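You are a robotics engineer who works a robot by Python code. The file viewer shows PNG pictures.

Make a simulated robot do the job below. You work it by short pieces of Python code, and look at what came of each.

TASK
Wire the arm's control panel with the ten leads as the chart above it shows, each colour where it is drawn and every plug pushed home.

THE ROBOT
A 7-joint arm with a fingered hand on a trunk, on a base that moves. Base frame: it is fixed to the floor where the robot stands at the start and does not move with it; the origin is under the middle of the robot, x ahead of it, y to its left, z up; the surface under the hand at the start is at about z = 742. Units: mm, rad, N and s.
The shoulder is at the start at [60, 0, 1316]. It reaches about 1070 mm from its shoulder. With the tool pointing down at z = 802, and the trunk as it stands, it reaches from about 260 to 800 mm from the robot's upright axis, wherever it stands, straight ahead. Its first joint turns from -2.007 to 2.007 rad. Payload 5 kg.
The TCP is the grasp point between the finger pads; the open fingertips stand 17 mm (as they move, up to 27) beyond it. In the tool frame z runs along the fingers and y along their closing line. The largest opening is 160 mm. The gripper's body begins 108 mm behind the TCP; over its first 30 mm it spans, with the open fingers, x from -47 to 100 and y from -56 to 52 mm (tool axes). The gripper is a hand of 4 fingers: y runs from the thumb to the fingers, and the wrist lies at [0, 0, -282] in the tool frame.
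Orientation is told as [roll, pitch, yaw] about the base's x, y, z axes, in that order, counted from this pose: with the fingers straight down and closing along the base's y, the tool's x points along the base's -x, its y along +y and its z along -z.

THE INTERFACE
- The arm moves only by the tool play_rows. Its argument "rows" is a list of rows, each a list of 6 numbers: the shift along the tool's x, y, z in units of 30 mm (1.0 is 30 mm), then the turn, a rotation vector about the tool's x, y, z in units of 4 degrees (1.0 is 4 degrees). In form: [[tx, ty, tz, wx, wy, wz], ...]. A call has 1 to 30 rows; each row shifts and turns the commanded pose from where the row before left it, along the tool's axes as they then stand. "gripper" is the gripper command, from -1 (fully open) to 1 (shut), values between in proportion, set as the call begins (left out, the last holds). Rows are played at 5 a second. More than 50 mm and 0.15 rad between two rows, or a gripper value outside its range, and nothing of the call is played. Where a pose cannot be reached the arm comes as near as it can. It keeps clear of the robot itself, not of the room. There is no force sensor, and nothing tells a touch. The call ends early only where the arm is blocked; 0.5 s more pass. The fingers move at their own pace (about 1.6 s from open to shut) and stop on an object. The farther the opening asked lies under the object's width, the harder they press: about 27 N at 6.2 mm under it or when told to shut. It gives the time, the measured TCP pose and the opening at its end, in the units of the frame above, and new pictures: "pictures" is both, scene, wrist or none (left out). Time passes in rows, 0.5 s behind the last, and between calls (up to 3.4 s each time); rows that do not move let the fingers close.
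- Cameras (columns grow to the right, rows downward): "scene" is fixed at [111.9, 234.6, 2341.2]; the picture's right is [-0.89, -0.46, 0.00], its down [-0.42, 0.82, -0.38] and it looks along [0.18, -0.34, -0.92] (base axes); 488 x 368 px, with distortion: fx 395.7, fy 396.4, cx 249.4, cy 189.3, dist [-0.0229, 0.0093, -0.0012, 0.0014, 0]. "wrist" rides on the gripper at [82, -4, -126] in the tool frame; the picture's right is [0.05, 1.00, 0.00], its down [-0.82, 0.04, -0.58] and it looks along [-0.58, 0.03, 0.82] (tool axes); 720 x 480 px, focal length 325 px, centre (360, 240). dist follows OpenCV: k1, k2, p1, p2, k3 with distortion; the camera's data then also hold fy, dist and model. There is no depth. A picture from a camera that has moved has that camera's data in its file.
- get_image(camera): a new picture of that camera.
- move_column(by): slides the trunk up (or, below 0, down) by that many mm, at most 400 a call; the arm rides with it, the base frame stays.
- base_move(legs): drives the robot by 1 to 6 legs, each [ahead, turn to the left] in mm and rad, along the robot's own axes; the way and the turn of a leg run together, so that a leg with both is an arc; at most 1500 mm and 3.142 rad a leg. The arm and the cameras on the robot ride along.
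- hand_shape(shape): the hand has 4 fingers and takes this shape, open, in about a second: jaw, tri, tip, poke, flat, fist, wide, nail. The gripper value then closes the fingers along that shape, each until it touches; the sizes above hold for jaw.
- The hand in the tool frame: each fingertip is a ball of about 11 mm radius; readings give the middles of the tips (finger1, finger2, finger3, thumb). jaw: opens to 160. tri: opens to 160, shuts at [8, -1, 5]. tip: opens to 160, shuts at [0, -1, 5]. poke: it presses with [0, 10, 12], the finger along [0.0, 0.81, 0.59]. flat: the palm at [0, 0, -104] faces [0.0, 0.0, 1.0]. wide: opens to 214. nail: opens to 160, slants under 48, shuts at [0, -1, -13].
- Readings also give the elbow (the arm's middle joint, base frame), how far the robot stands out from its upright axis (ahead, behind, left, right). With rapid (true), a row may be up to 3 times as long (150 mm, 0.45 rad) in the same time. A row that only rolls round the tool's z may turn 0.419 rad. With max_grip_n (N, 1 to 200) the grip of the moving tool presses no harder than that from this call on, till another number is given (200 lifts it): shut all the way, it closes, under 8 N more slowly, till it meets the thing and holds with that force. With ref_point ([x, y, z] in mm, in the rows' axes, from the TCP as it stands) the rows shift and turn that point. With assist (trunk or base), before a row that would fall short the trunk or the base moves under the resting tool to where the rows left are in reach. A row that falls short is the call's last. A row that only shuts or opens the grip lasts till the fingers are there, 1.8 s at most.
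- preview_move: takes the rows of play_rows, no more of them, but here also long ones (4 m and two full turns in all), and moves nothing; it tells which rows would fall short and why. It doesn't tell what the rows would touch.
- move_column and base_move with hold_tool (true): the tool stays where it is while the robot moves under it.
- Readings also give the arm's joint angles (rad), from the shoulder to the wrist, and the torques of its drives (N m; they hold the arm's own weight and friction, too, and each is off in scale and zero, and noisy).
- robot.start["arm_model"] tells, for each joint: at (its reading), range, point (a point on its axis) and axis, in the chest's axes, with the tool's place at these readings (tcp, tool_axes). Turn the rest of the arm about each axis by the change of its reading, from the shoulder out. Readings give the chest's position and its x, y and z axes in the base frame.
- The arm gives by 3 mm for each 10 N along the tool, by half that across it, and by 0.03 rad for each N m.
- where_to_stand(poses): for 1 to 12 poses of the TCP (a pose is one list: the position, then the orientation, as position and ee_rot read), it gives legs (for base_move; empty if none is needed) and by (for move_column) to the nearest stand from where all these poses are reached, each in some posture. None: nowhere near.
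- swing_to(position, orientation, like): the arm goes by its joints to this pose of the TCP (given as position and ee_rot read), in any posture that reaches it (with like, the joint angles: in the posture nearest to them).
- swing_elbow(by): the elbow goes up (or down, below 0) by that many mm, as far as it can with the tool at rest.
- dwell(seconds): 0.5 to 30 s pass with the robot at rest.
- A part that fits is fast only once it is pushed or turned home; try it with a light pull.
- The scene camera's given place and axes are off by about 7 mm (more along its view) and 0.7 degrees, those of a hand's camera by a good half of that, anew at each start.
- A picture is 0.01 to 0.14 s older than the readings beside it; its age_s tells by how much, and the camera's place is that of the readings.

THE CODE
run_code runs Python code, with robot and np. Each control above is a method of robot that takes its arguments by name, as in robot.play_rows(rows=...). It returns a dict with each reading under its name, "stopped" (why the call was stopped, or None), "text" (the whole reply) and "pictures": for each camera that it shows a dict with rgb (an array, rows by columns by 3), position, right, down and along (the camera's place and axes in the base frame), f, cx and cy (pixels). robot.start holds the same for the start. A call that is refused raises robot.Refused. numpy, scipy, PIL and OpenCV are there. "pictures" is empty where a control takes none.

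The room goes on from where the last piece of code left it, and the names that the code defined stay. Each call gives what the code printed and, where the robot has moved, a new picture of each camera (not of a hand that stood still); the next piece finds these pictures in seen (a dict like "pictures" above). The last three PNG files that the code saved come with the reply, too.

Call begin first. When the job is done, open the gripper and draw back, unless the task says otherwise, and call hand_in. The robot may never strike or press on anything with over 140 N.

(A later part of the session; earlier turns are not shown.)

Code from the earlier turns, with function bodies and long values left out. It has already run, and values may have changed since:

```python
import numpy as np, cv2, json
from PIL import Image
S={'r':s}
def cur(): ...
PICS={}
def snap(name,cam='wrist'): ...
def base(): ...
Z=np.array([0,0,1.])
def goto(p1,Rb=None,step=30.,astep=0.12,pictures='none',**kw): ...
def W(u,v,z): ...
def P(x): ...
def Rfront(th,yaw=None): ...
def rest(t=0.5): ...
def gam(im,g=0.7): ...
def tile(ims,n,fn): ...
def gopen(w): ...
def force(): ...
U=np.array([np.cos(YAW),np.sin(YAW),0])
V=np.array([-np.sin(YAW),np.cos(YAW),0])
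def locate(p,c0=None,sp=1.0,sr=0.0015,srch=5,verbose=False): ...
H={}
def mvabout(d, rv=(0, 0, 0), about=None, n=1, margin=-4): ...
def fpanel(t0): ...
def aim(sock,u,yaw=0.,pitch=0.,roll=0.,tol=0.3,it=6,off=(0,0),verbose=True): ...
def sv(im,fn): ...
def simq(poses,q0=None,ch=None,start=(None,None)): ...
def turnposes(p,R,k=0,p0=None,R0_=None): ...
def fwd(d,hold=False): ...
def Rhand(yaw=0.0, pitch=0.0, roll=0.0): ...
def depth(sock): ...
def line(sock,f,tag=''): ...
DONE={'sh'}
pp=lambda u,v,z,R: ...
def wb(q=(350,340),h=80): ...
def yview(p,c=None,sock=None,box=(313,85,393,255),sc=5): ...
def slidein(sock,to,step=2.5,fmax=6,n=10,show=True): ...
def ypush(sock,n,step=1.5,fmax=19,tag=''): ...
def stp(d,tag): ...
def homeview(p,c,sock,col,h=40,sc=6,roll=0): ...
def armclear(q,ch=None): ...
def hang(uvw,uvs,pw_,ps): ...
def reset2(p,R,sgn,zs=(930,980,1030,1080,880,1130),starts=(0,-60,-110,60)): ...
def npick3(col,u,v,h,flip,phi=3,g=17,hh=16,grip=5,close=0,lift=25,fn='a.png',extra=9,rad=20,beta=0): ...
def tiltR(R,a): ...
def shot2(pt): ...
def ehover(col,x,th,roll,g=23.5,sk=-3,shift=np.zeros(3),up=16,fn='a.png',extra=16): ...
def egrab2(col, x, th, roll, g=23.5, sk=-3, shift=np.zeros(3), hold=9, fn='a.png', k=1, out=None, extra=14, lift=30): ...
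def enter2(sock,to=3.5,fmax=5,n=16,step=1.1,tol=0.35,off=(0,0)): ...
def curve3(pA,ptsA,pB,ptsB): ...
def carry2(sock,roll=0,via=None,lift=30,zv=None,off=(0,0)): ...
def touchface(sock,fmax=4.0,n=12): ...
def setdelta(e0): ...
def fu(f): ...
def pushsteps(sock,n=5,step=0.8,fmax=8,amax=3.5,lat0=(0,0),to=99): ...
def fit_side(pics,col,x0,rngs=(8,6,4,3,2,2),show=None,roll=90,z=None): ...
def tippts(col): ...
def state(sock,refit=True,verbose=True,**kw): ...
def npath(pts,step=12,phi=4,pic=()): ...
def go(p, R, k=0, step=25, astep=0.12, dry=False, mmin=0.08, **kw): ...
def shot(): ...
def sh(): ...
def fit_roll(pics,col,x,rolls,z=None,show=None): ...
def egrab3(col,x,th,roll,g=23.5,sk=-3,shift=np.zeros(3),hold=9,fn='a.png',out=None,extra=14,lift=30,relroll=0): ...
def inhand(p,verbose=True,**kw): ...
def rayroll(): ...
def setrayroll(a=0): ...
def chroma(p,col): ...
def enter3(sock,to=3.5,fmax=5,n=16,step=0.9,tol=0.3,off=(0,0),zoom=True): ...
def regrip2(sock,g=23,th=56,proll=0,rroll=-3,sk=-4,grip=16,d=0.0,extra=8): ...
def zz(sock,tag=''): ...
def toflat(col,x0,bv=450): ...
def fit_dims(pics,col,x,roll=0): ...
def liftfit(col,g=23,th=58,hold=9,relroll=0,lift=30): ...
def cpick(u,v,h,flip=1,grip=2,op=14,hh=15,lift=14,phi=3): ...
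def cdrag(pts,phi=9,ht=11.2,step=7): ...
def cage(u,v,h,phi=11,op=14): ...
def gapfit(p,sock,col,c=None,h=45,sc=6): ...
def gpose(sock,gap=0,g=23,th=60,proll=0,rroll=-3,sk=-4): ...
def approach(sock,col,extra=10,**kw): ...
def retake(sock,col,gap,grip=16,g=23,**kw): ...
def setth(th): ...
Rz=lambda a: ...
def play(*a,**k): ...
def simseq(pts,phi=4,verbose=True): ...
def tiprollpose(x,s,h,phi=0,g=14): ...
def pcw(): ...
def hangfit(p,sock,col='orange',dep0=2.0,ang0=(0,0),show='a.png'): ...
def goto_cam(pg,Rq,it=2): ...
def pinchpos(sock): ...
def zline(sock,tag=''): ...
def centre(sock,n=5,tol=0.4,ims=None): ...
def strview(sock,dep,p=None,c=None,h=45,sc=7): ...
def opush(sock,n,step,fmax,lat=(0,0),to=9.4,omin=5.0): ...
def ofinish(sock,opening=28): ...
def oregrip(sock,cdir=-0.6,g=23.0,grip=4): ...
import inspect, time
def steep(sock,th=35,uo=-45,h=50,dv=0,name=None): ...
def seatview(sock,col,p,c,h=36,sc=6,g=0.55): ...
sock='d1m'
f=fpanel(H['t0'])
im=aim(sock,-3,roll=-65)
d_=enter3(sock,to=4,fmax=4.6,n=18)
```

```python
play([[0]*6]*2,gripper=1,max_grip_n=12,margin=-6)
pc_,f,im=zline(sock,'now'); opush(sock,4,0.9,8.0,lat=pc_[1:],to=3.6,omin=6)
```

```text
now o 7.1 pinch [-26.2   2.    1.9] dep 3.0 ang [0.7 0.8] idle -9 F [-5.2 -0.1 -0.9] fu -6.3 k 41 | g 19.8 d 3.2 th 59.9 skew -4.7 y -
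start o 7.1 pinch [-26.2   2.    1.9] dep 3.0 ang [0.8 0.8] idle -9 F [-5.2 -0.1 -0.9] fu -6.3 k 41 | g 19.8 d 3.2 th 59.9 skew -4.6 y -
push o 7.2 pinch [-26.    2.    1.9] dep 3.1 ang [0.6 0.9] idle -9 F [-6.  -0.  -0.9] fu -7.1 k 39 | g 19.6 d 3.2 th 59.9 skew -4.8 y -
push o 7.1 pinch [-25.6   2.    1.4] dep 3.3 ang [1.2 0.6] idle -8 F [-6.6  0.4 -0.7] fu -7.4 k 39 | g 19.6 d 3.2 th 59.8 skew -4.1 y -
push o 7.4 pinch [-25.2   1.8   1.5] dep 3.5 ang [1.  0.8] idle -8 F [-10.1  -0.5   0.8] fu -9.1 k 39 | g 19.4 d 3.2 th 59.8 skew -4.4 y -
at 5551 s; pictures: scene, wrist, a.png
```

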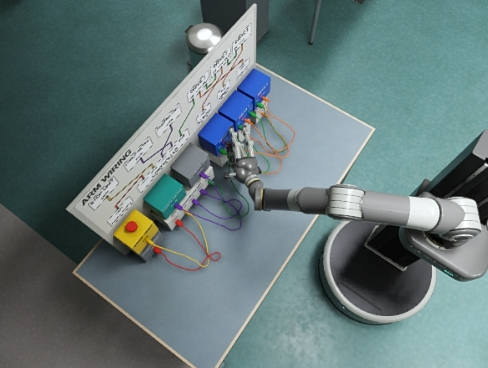

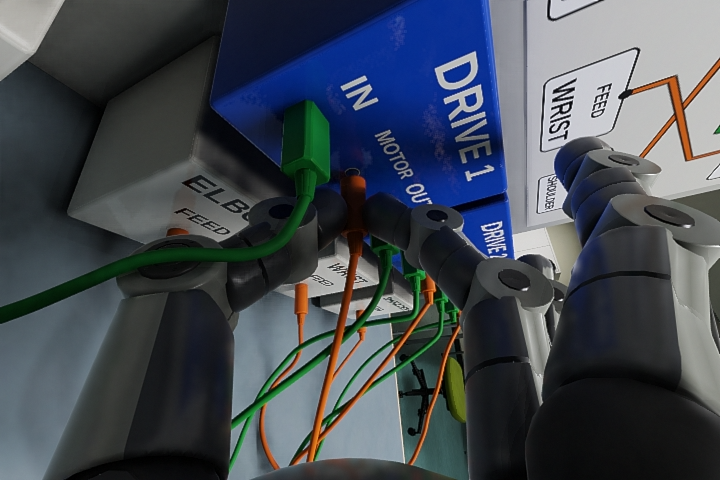

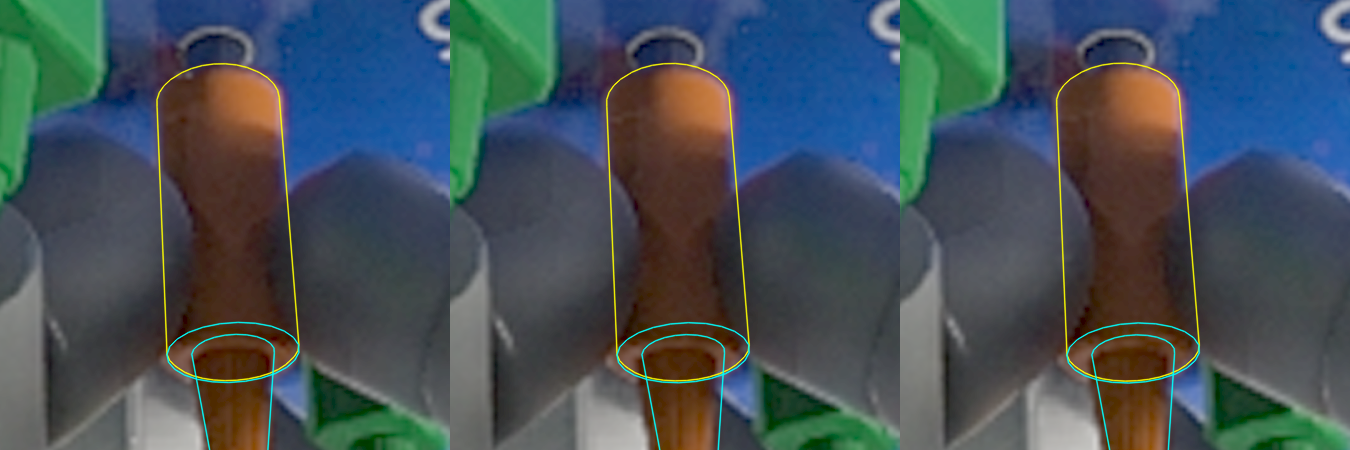

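```python
oregrip(sock)
```

```text
ease o 7.4 pinch [-25.4   2.    1.7] dep 3.7 ang [0.9 0.8] idle -8 F [-2.6 -0.9 -1.8] fu -4.8 k 39 | g 19.6 d 3.2 th 59.8 skew -4.5 y -
regrip o 8.6 pinch [-29.7   0.1   0. ] dep 3.7 ang [ 1.5 -0.4] idle -19 F [ 0.   0.1 -0.5] fu -0.6 k 42 | g 23.6 d -0.1 th 60.7 skew -3.5 y
at 5559 s; pictures: scene, wrist, a.png
```

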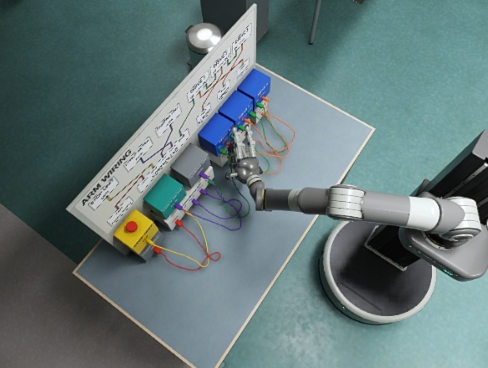

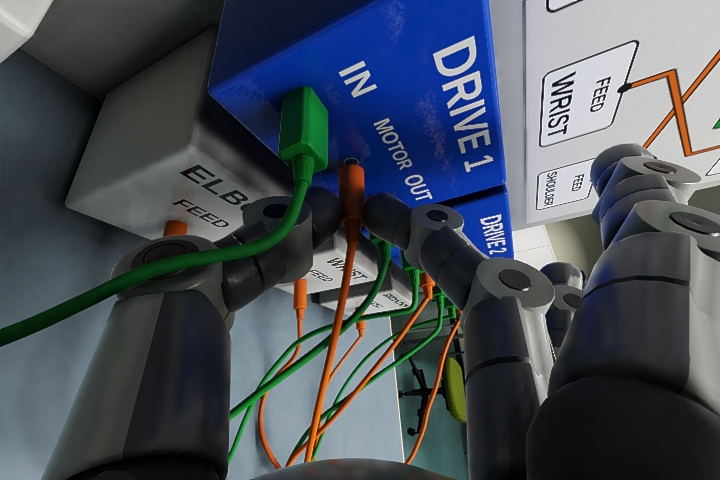

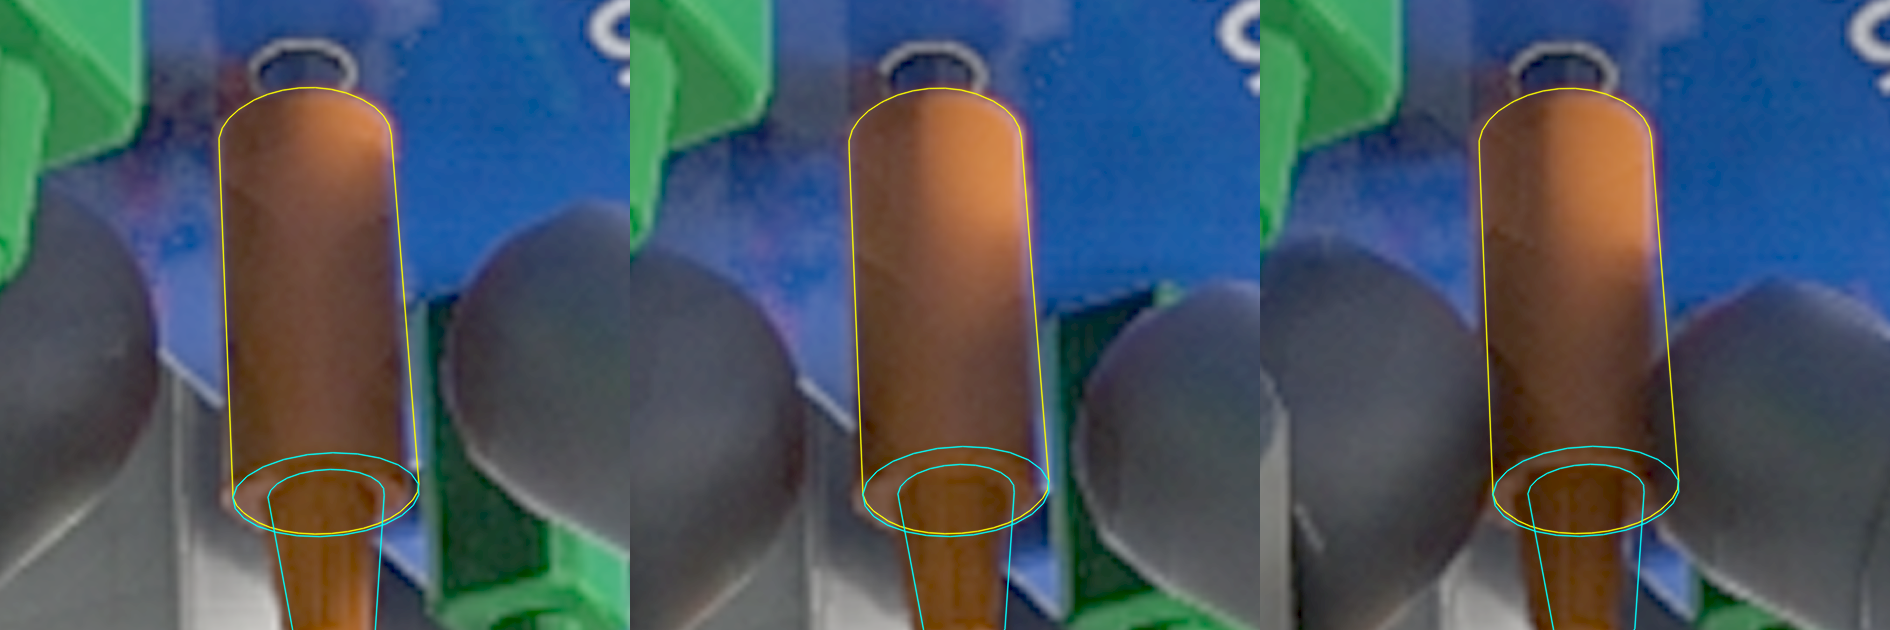

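```python
play([[0]*6]*2,gripper=1,max_grip_n=14,margin=-8); rest(); pc_,f,im=zline(sock,'grip14')
mvabout([0,0.2,0.6],margin=-8); pc_,f,im=zline(sock,'level')
opush(sock,9,1.1,14,lat=(0.3,0.6),to=11,omin=5.5)
```

```text
grip14 o 7.4 pinch [-29.4  -0.2   0.4] dep 3.7 ang [ 1.6 -0.3] idle -13 F [ 0.8 -0.1 -0.6] fu 0.1 k 42 | g 23.4 d -0.1 th 60.5 skew -3.4 y 
level o 7.3 pinch [-29.4  -0.2   0.4] dep 3.7 ang [ 1.5 -0.1] idle -13 F [ 2.7  0.2 -2.1] fu 0.2 k 42 | g 23.4 d -0.1 th 60.4 skew -3.5 y 
start o 7.3 pinch [-29.4  -0.2   0.4] dep 3.7 ang [ 1.6 -0. ] idle -13 F [ 2.7  0.2 -2.1] fu 0.2 k 42 | g 23.4 d -0.1 th 60.3 skew -3.5 y 
push o 7.3 pinch [-29.4  -0.2   0.9] dep 3.8 ang [1.1 0.4] idle -13 F [-1.7 -0.6 -1.8] fu -3.9 k 42 | g 23.2 d -0.1 th 60.2 skew -4.1 y 
push o 7.3 pinch [-29.3   0.3   1.2] dep 4.1 ang [0.9 0.4] idle -13 F [-4.2  0.1 -0.8] fu -5.2 k 42 | g 22.9 d -0.0 th 60.2 skew -4.3 y 
push o 7.3 pinch [-29.1   0.3   0.9] dep 4.1 ang [1.2 0.3] idle -13 F [-5.1 -1.1 -0.8] fu -6.1 k 42 | g 22.9 d -0.0 th 60.1 skew -4.0 y 
push o 7.3 pinch [-28.9   0.6   0.6] dep 4.1 ang [1.8 0. ] idle -12 F [-7.2 -0.4 -0.2] fu -7.4 k 42 | g 22.6 d 0.0 th 60.1 skew -3.4 y -
push o 7.3 pinch [-28.7   0.3   0.3] dep 4.0 ang [ 2. -0.] idle -12 F [-10.   -0.7   0.3] fu -9.6 k 42 | g 22.5 d -0.0 th 60.0 skew -3.1 y 
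push o 7.4 pinch [-27.8   0.3   0.2] dep 4.7 ang [1.9 0.1] idle -11 F [-12.5  -0.5   0.1] fu -12.4 k 42 | g 22.3 d 0.0 th 59.9 skew -3.3 y -
push o 7.4 pinch [-26.1   1.1   0.9] dep 7.2 ang [1.7 0.1] idle -10 F [-10.1  -0.4   0.4] fu -9.6 k 41 | g 22.4 d 0.0 th 60.0 skew -3.5 y -
push o 7.4 pinch [-24.8   0.4   0.8] dep 8.1 ang [1.5 0.4] idle -8 F [-10.2  -0.1  -0.2] fu -10.4 k 39 | g 22.4 d -0.0 th 59.9 skew -3.8 y 
push o 7.4 pinch [-24.    0.2   0.7] dep 8.4 ang [1.8 0.3] idle -8 F [-7.8  0.1 -0.5] fu -8.4 k 38 | g 22.2 d 0.0 th 59.8 skew -3.5 y -
at 5564 s; pictures: scene, wrist, a.png
```

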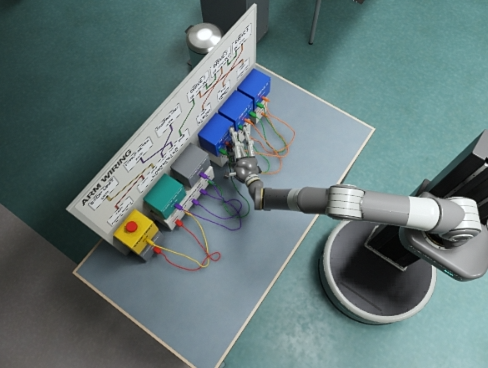

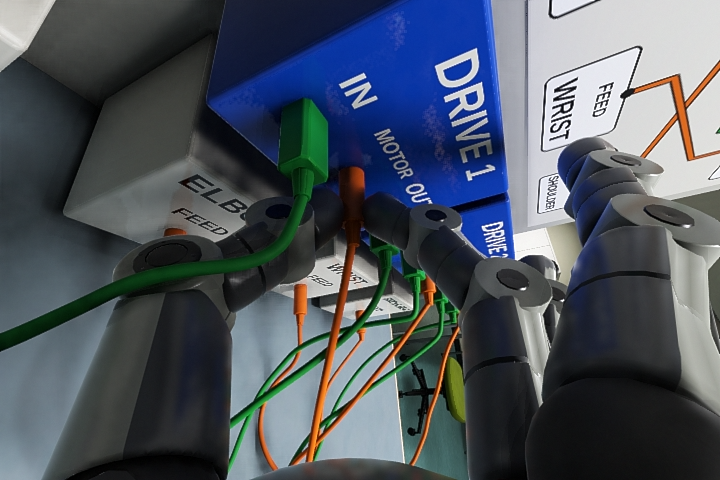

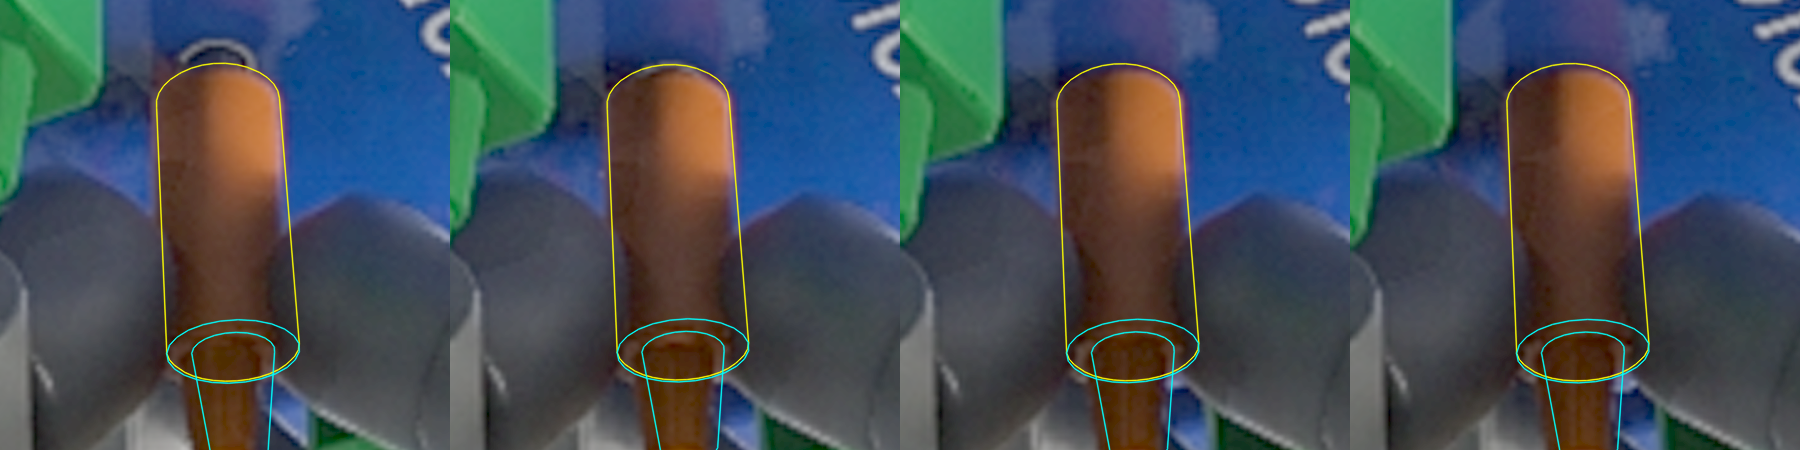

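```python
opush(sock,8,1.1,18,lat=(0.3,1.0),to=11,omin=5.5)
```

```text
start o 7.4 pinch [-24.    0.2   0.7] dep 8.5 ang [1.8 0.3] idle -8 F [-7.8  0.1 -0.5] fu -8.4 k 38 | g 22.2 d 0.0 th 59.7 skew -3.5 y -
push o 7.5 pinch [-23.6   0.    0.2] dep 8.7 ang [2.2 0.2] idle -7 F [-11.   -0.5  -0.7] fu -11.8 k 38 | g 22.2 d 0.0 th 59.7 skew -3.1 y -
push o 7.7 pinch [-23.1   0.6   0.6] dep 9.1 ang [1.9 0.2] idle -7 F [-13.4  -0.3  -0.9] fu -14.5 k 37 | g 21.7 d 0.1 th 59.8 skew -3.4 y -
push o 7.7 pinch [-22.8   0.8   0.7] dep 9.2 ang [1.7 0.2] idle -6 F [-15.   -0.1   0. ] fu -15.0 k 37 | g 21.5 d 0.1 th 59.9 skew -3.5 y -
push o 7.8 pinch [-22.8   0.9   0.9] dep 9.3 ang [1.3 0.3] idle -6 F [-19.5   0.2   0.8] fu -18.5 k 37 | g 21.4 d 0.1 th 59.9 skew -3.9 y -
at 5566 s; pictures: scene, wrist, a.png
```

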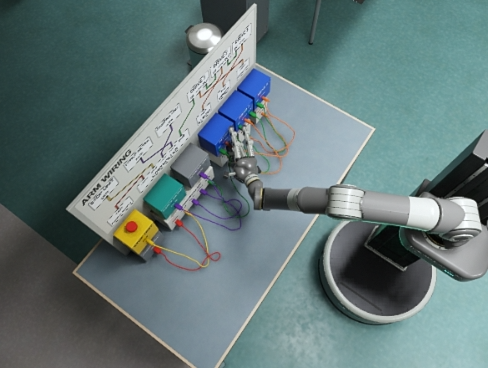

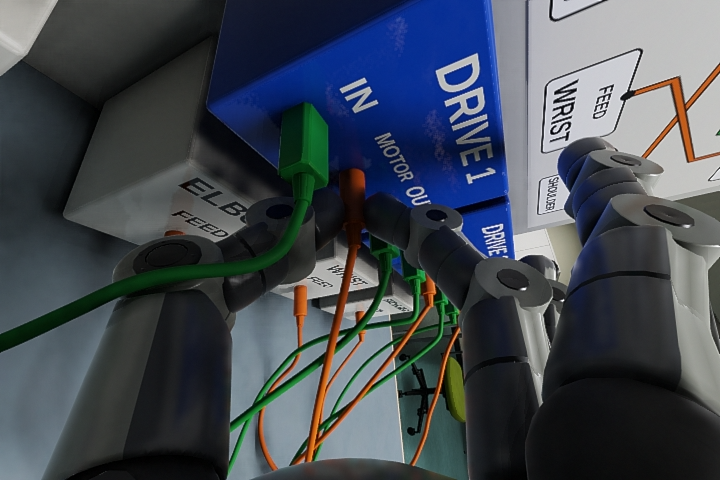

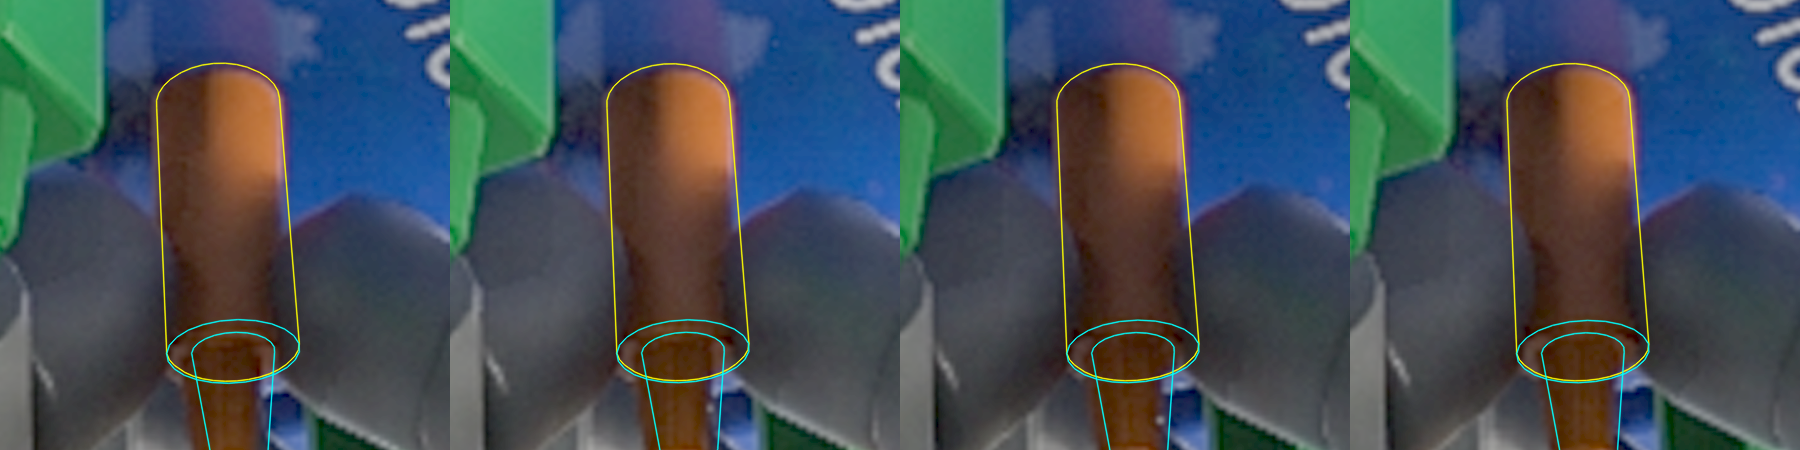

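```python
opush(sock,2,1.0,22,lat=(0.4,1.0),to=11,omin=5.5)
def mv_(d,tag): mvabout([d,0,0],margin=-8); return zline(sock,tag)[1]
f=fpanel(H['t0']); d0_=depth(sock); f=mv_(0.4*f[0],'ease')
for i in range(6):
    f=mv_(-1.2,'pull')
    if f[0]>2.5 or depth(sock)<d0_-1.0: break
for i in range(8):
    f=mv_(1.8,'re')
    if f[0]<-19: break
f=mv_(0.35*f[0],'ease')
```

```text
start o 7.8 pinch [-22.8   0.9   0.9] dep 9.3 ang [1.2 0.3] idle -6 F [-19.5   0.2   0.8] fu -18.5 k 37 | g 21.4 d 0.1 th 60.0 skew -3.9 y -
push o 7.8 pinch [-22.    0.9   1.7] dep 9.5 ang [0.7 0.4] idle -5 F [-17.4   0.6  -0.4] fu -17.9 k 36 | g 20.7 d 0.1 th 60.2 skew -4.5 y -
push o 8.3 pinch [-21.4   1.    1.7] dep 9.5 ang [0.9 0.1] idle -4 F [-19.4   1.2   1.5] fu -17.6 k 36 | g 20.1 d 0.2 th 60.3 skew -4.2 y -
ease o 7.9 pinch [-22.    0.8   1.2] dep 9.4 ang [0.5 0.5] idle -6 F [-0.3  3.1 -1. ] fu -1.5 k 36 | g 20.8 d 0.1 th 60.5 skew -4.7 y -
pull o 7.6 pinch [-22.    0.5   1.2] dep 9.2 ang [0.4 0.5] idle -6 F [ 1.2  2.  -1.1] fu -0.1 k 36 | g 20.8 d 0.1 th 60.5 skew -4.8 y -
pull o 7.4 pinch [-22.4   0.4   1.2] dep 9.1 ang [0.4 0.4] idle -6 F [ 3.8  2.6 -1.9] fu 1.5 k 37 | g 21.1 d 0.1 th 60.6 skew -4.8 y -
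re o 7.4 pinch [-22.5  -0.    1.2] dep 8.8 ang [0.1 0.5] idle -6 F [-2.2  2.2  0.1] fu -2.1 k 37 | g 21.3 d 0.1 th 60.6 skew -5.0 y -
re o 7.4 pinch [-22.2  -0.1   1.1] dep 8.8 ang [0.3 0.3] idle -6 F [-5.   2.1  0.5] fu -4.4 k 36 | g 21.1 d 0.1 th 60.7 skew -4.8 y -
re o 7.4 pinch [-21.9   0.1   0.9] dep 8.8 ang [0.3 0.2] idle -5 F [-7.   2.8 -1.7] fu -9.0 k 36 | g 20.8 d 0.1 th 60.7 skew -4.7 y -
re o 7.5 pinch [-21.5   0.1   0.9] dep 8.8 ang [0.1 0.1] idle -5 F [-11.8   1.2  -0.7] fu -12.6 k 36 | g 20.4 d 0.1 th 60.8 skew -4.8 y -
re o 8.0 pinch [-21.3   0.1   1.6] dep 9.0 ang [ 0.1 -0. ] idle -4 F [-14.6   1.5  -1.7] fu -16.6 k 36 | g 20.2 d 0.1 th 60.9 skew -4.8 y -
re o 8.3 pinch [-20.9   0.4   1.6] dep 9.1 ang [ 0.2 -0.2] idle -4 F [-19.1   1.2   1.1] fu -17.8 k 35 | g 19.9 d 0.2 th 60.9 skew -4.6 y -
ease o 7.8 pinch [-20.9   0.7   1. ] dep 9.3 ang [ 0.1 -0.1] idle -4 F [-7.7  2.9  1. ] fu -6.5 k 36 | g 19.9 d 0.2 th 61.0 skew -4.7 y -
at 5571 s; pictures: scene, wrist, a.png
```

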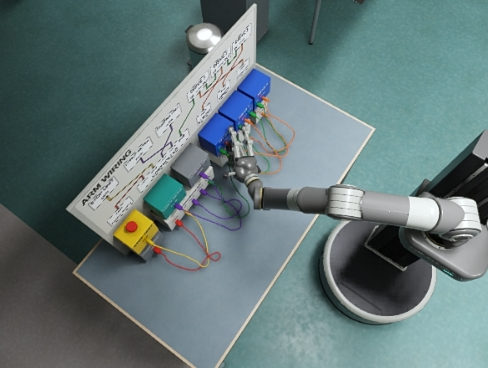

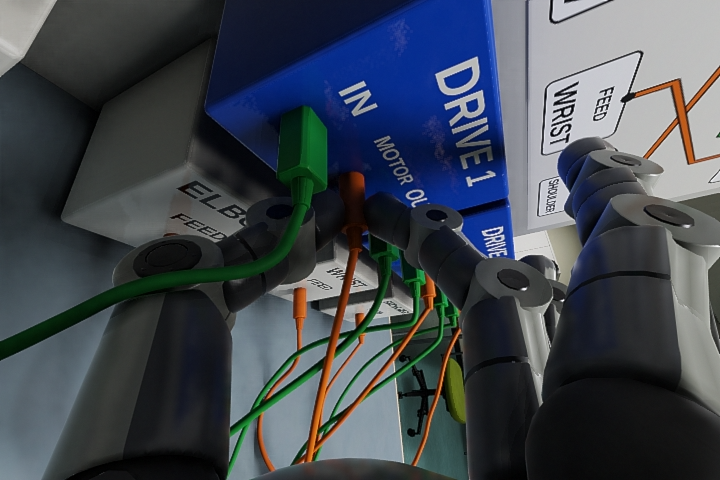

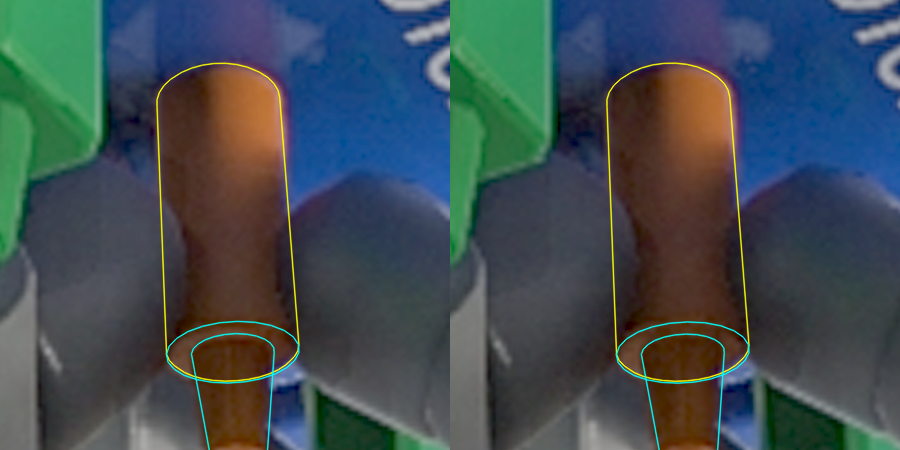

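```python
play([[0]*6]*2,gripper=gopen(28),margin=-8); rest(); PICS['m1_a']=snap('m1'); H['t0']=force()[1]
goto(cur()[0]-U*14,cur()[1],4,0.03,margin=-8); rest(); print(fpanel(H['t0']).round(1))
goto(cur()[0]-U*20+V*4+Z*6,cur()[1],4,0.03,margin=-8); rest(); print(fpanel(H['t0']).round(1))
PICS['m1_b']=snap('m1'); DONE.add('d1m')
```

```text
[0.3 0.4 0.6]
[0.7 0.5 1.2]
at 5577 s; pictures: scene, wrist
```

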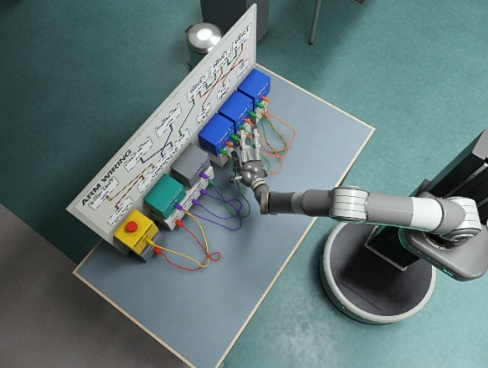

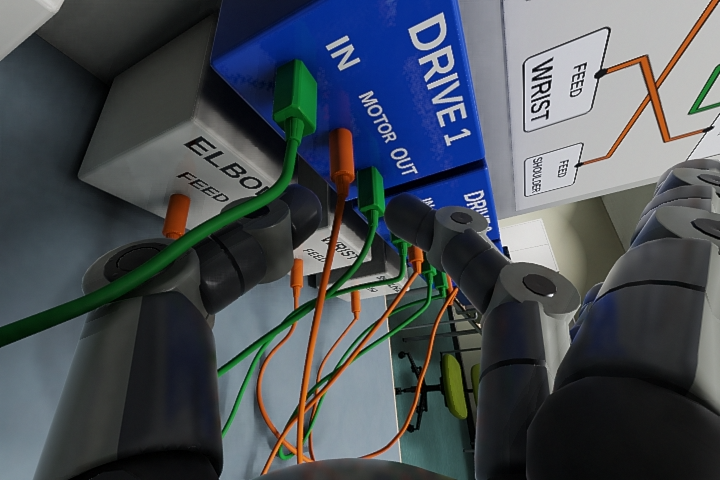

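```python
ims=[]
for d_ in (-U*25-V*10+Z*3,-U*30-V*8+Z*5,-U*30+Z*12):
    goto(cur()[0]+d_,cur()[1],4,0.03,margin=-8); rest(); print(fpanel(H['t0']).round(1)); ims.append(snap('q')['rgb'])
tile(ims[:2],2,'a.png')
```

```text
[0.  1.3 2.8]
[2.1 1.4 3.2]
[0.9 2.2 5.5]
at 5584 s; pictures: scene, wrist, a.png
```

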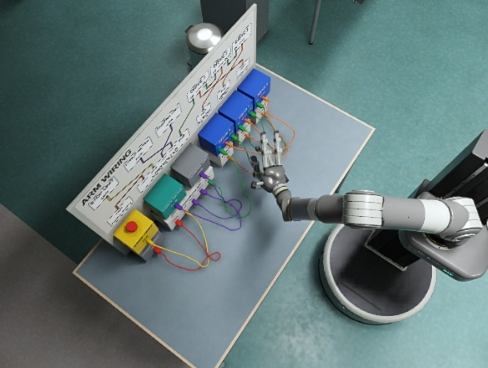

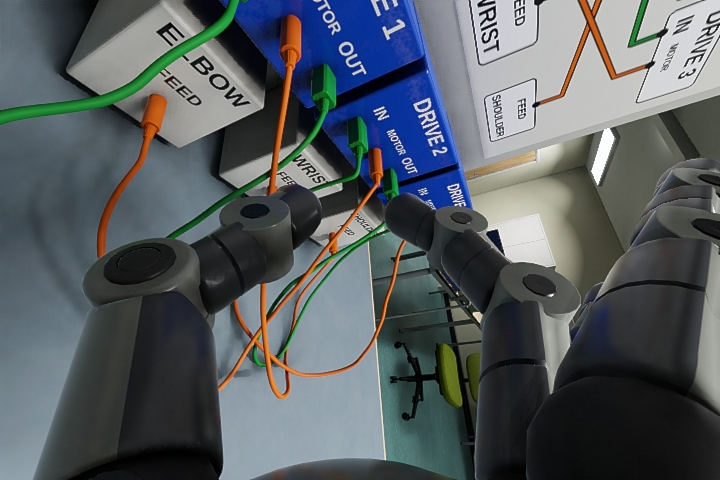

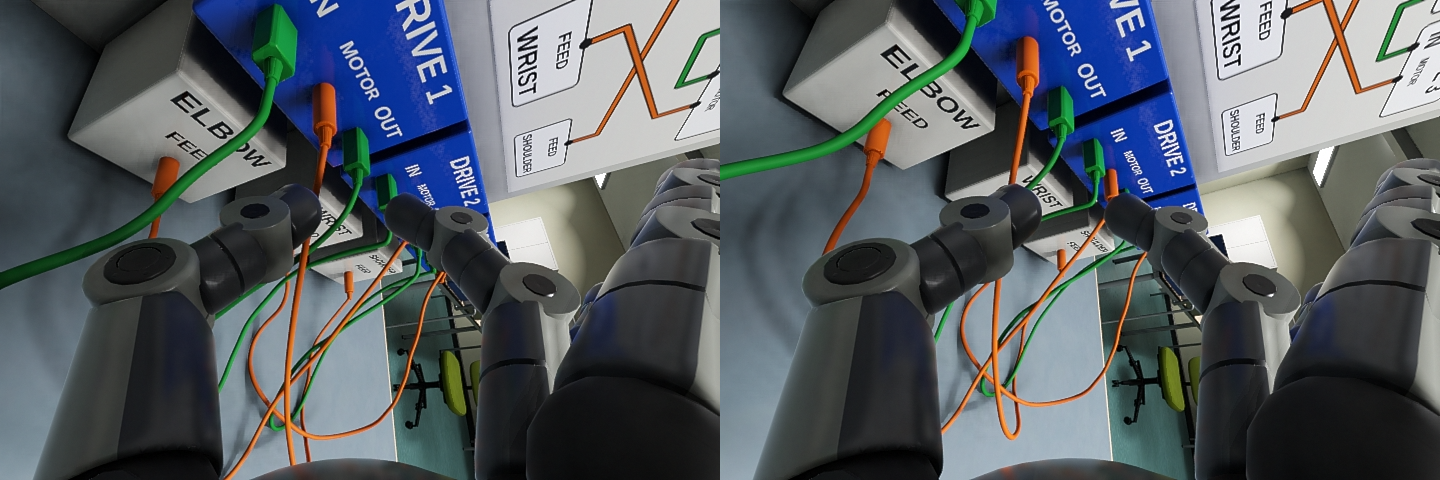

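```python
goto(cur()[0]-U*70+Z*90,cur()[1],8); H['kw']={}
play([[0]*6]*2,gripper=-1)
go(W(-290,-170,1040),Rhand(roll=-5))
print(np.round(S['r']['joint angles'],2))
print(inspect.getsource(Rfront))
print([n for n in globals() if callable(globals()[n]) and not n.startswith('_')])
```

```text
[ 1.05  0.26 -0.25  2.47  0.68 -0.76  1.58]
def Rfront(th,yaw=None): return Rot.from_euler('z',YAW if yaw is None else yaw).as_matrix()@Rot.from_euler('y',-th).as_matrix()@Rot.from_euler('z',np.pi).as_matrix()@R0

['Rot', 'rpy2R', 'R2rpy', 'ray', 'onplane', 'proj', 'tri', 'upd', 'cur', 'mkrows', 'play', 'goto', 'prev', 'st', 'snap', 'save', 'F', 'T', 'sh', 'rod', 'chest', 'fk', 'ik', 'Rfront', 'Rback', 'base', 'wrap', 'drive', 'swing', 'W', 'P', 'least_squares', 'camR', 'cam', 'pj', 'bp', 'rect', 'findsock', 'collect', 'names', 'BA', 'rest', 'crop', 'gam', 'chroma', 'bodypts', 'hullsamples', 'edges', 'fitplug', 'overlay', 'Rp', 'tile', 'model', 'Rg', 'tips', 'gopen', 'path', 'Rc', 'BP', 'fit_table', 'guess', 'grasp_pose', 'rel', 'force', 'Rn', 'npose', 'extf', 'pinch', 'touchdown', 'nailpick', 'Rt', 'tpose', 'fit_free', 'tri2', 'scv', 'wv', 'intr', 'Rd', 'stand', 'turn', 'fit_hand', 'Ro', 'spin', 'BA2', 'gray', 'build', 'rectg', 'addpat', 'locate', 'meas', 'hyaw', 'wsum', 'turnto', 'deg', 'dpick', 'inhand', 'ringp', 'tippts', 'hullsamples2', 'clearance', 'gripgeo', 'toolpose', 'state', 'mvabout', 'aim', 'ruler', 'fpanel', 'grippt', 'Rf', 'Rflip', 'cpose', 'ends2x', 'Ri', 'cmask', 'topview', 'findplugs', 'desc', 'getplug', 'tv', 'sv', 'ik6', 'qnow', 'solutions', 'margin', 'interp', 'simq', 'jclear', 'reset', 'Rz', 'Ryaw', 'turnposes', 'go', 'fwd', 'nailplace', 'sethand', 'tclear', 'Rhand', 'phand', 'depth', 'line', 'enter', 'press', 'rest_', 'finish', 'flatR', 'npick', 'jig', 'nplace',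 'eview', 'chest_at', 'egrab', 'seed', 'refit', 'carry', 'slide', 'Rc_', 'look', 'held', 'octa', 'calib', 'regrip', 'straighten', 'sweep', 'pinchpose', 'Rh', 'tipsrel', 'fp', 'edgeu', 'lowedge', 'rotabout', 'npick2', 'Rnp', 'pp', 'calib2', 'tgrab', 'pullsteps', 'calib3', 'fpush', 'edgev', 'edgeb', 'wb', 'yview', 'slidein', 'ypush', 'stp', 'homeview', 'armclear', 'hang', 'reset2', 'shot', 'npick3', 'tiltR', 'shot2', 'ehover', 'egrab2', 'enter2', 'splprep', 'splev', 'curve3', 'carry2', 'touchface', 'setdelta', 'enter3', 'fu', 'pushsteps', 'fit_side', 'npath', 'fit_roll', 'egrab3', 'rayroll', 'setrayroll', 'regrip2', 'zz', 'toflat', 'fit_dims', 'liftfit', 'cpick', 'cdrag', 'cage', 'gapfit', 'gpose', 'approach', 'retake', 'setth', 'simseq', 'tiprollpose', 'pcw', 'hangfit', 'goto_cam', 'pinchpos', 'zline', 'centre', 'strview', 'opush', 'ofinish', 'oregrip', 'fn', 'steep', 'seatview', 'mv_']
at 5591 s; pictures: scene, wrist
```

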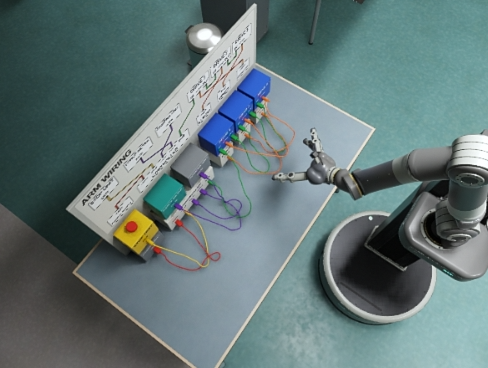

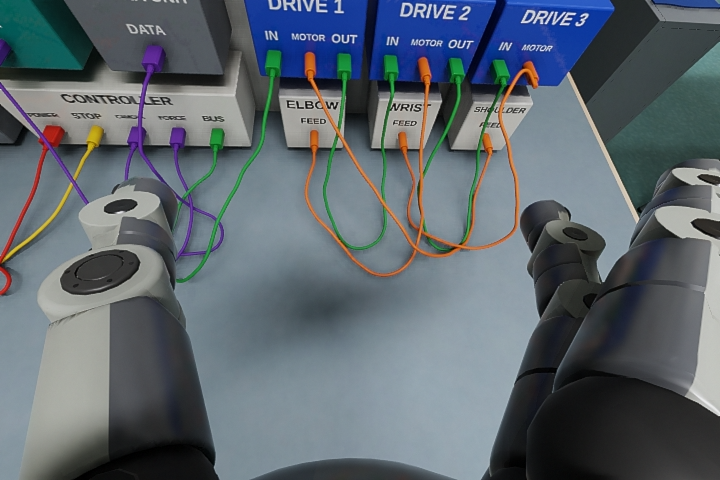

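```python
pg,Rq,Rm,fr=gpose('d1m',th=100,rroll=0,sk=0)
tgt=W(-240,-130,1130)
ps,d_=turnposes(tgt,Rq,0); print(simq(ps))
go(tgt,Rq,step=20); rest(); p=snap('chartR'); print(np.round(S['r']['joint angles'],2))
Image.fromarray(cv2.resize(p['rgb'],(1440,960),interpolation=cv2.INTER_CUBIC)).save('a.png')
```

```text
{'q': array([ 1.12,  0.57, -0.1 ,  2.38,  1.02, -1.88,  2.15]), 'margin': np.float64(0.08), 'q6min': np.float64(0.89), 'err': np.float64(0.0)}
[(1, {'q': array([ 1.12,  0.57, -0.1 ,  2.38,  1.02, -1.88,  2.15]), 'margin': np.float64(0.08), 'q6min': np.float64(0.89), 'err': np.float64(0.0)})]
preview: every row is in reach | fingertips at the last pose, as now bent (base frame): [[290.0, -497.0, 1157.0], [322.0, -467.0, 1132.0], [301.0, -498.0, 1098.0], [355.0, -287.0, 1134.0]]
[ 1.02  0.58 -0.2   2.38  1.02 -1.84  2.18]
at 5594 s; pictures: scene, wrist, a.png
```

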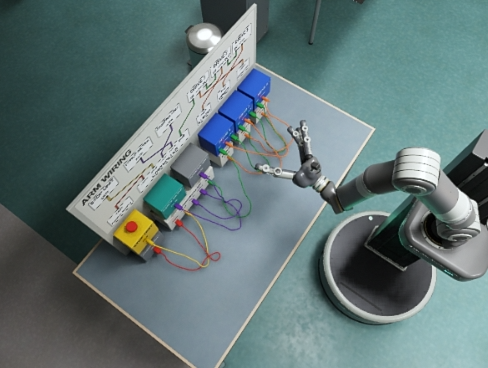

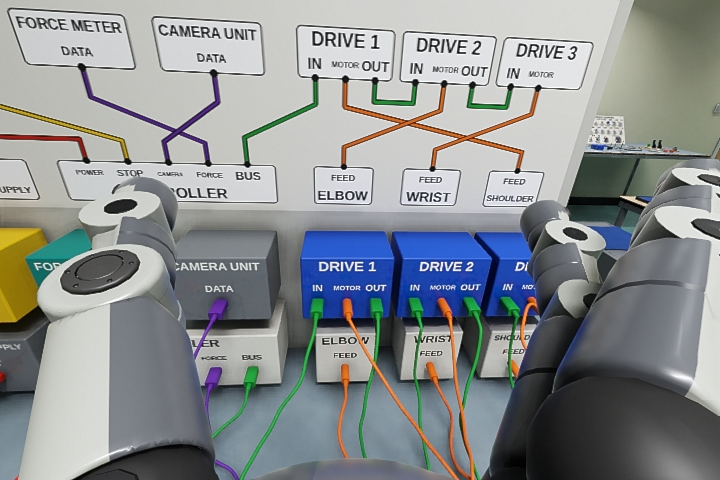

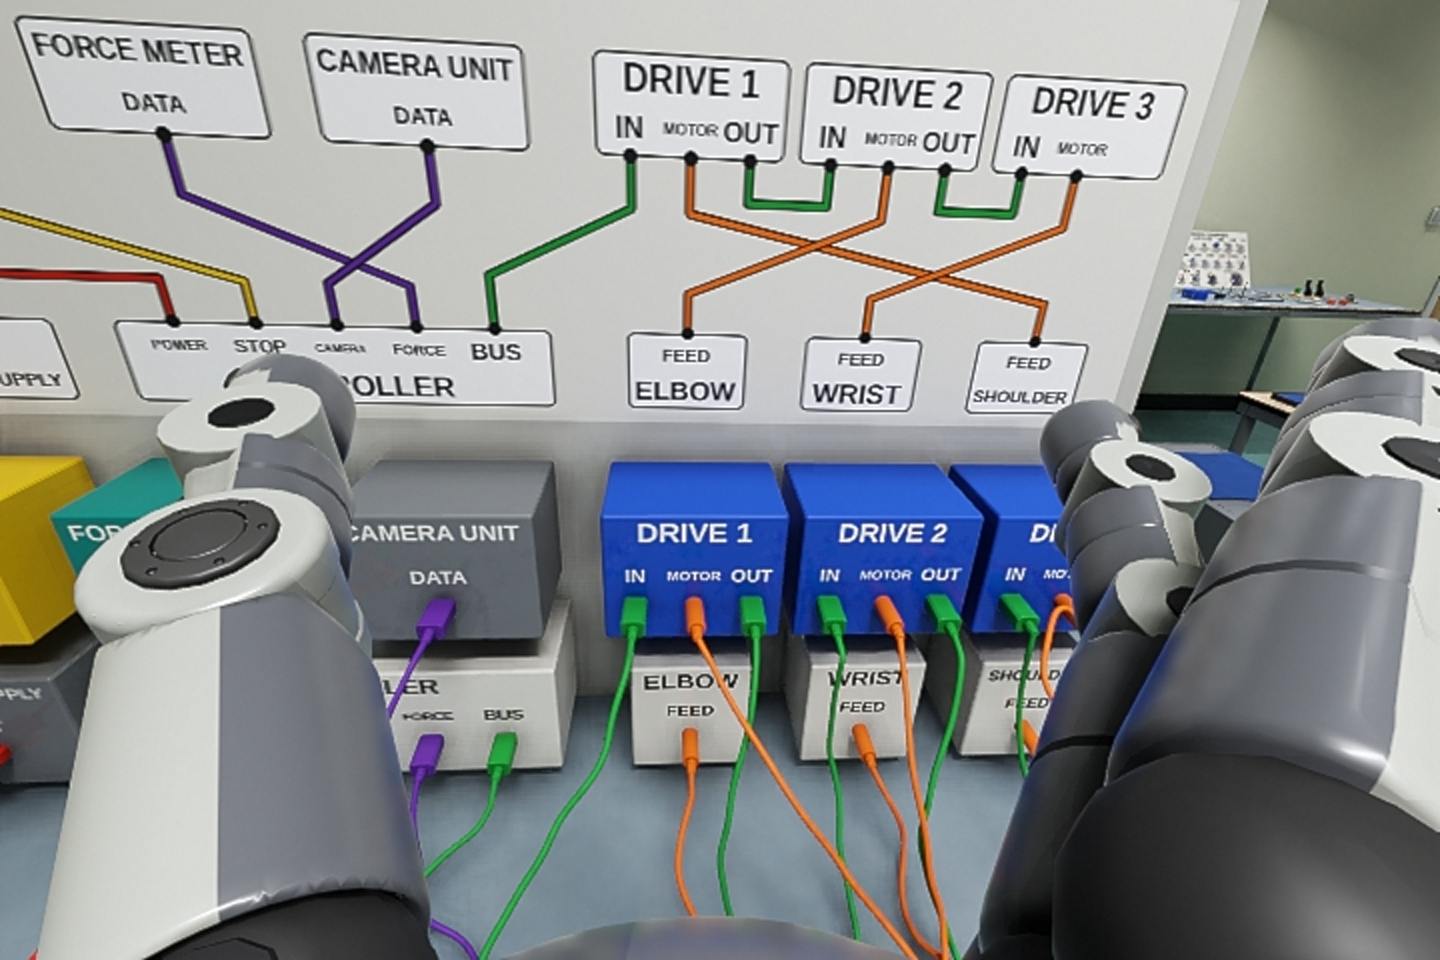

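```python
COLS=dict(psu='red',pw='red',cs='yellow',stop='yellow',cc='purple',cf='purple',camd='purple',force='purple',bus='green',d1i='green',d1o='green',d2i='green',d2o='green',d3i='green',d1m='orange',d2m='orange',d3m='orange',elb='orange',wr='orange',sh='orange')
pg,R60,Rm,fr=gpose('d1m',rroll=0,sk=0); R35=gpose('d1m',th=35,rroll=0,sk=0)[1]
go(W(-250,-130,1050),R60)
def baseto(v):
    b=base(); d=v-P([b[0],b[1],0])[1]
    if abs(d)>15: fwd(d)
def inspectv(v,name,boff=230,uo=-50,z=958):
    x0_=P(cur()[0]); go(W(-130,x0_[1],1000),cur()[1],step=20) if x0_[0]>-125 else None
    baseto(v-boff); go(W(-130,v,1000),R35,step=20); go(W(uo,v,z),R35,step=15); rest(); p=snap(name); c,k=locate(p); print(name,'k',k,'cam',P(c[0]).round(1),np.round(S['r']['joint angles'],2)); VIEWS[name]=(p,c); return p,c
VIEWS={}
p,c=inspectv(-365,'s1')
tile([seatview(s_,COLS[s_],p,c,h=32,sc=5) for s_ in ('d2m','d2o','d3i','d3m')],4,'a.png')
tile([seatview(s_,COLS[s_],p,c,h=23,sc=8) for s_ in ('wr','sh')],2,'b.png')
```

```text
base [-862.19 -592.58] 88.8 None []
posture differs [ 0.54  0.95 -1.08  1.59  0.91  0.65  1.02] {'q': array([ 1.15,  0.64, -0.12,  1.6 ,  2.77, -0.44, -0.71]), 'margin': np.float64(0.09), 'q6min': np.float64(0.26), 'err': np.float64(0.001)}
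s1 k 40 cam [ -57.2 -355.9 1102.4] [ 0.74  1.14 -1.03  1.27  0.9   0.73  1.09]
at 5602 s; pictures: scene, wrist, a.png, b.png
```

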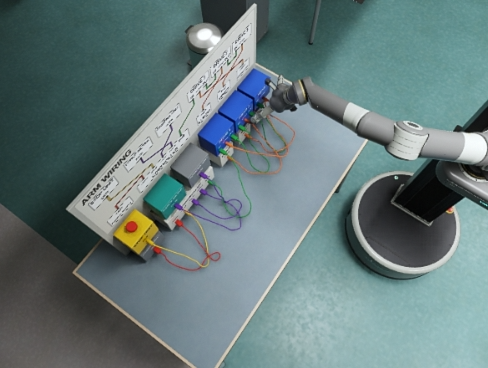

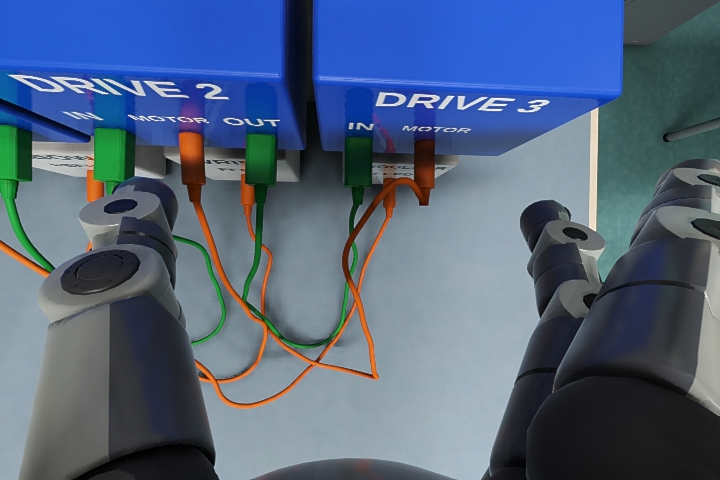

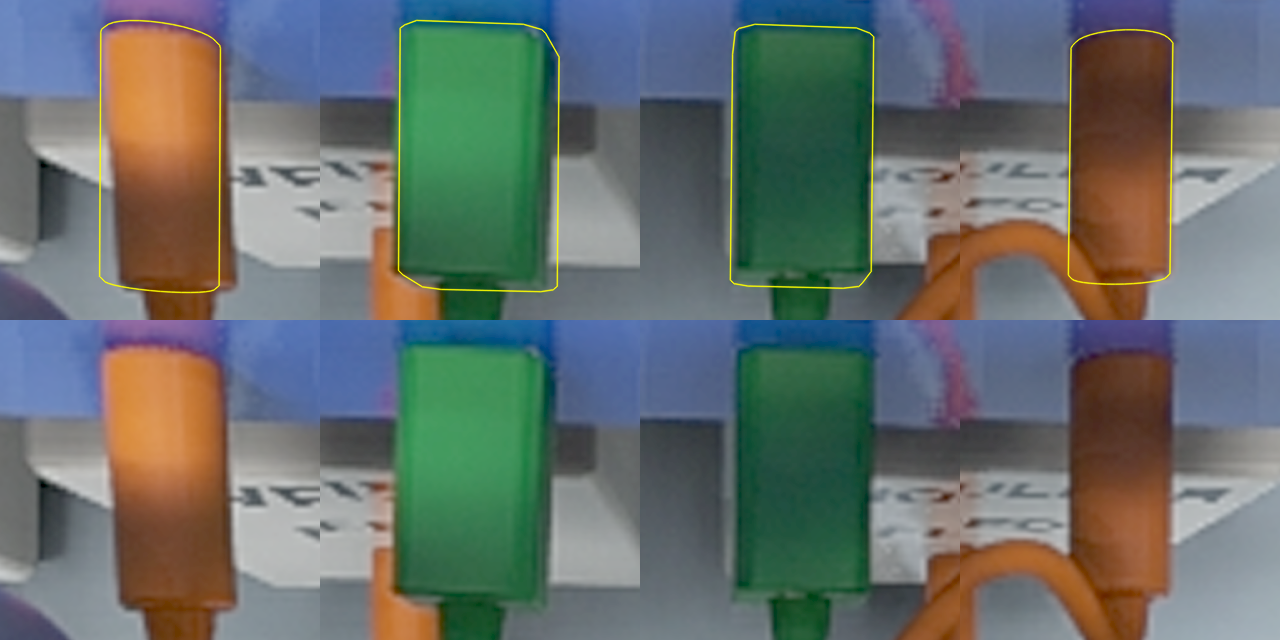

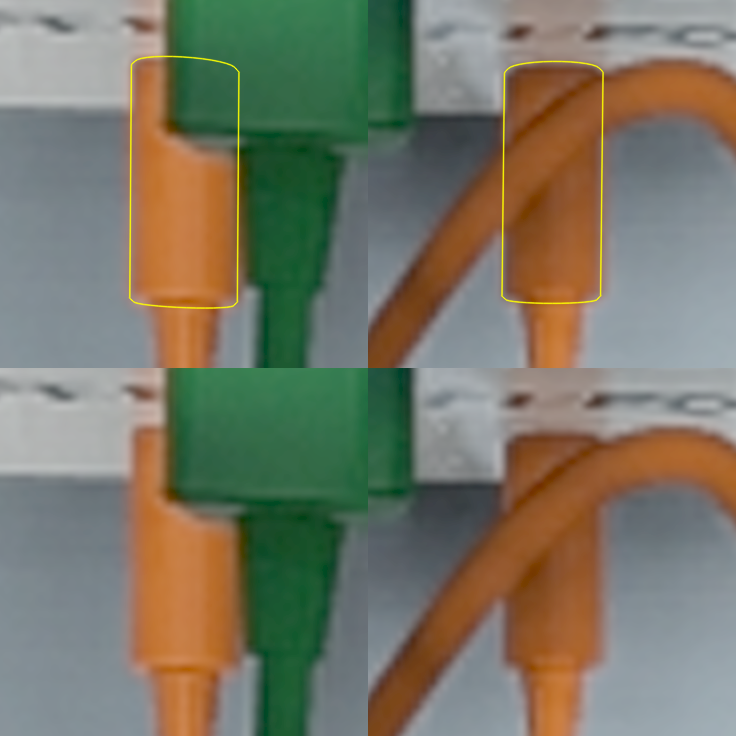

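```python
p,c=inspectv(-235,'s2')
tile([seatview(s_,COLS[s_],p,c,h=32,sc=5) for s_ in ('d1m','d1o','d2i','d2m','d2o')],5,'a.png')
tile([seatview(s_,COLS[s_],p,c,h=23,sc=8) for s_ in ('elb','wr','sh')],3,'b.png')
```

```text
base [-854.51 -469.01] 89.0 None []
s2 k 47 cam [ -58.7 -227.1 1101.6] [ 0.73  1.14 -1.02  1.29  0.89  0.72  1.1 ]
at 5609 s; pictures: scene, wrist, a.png, b.png
```

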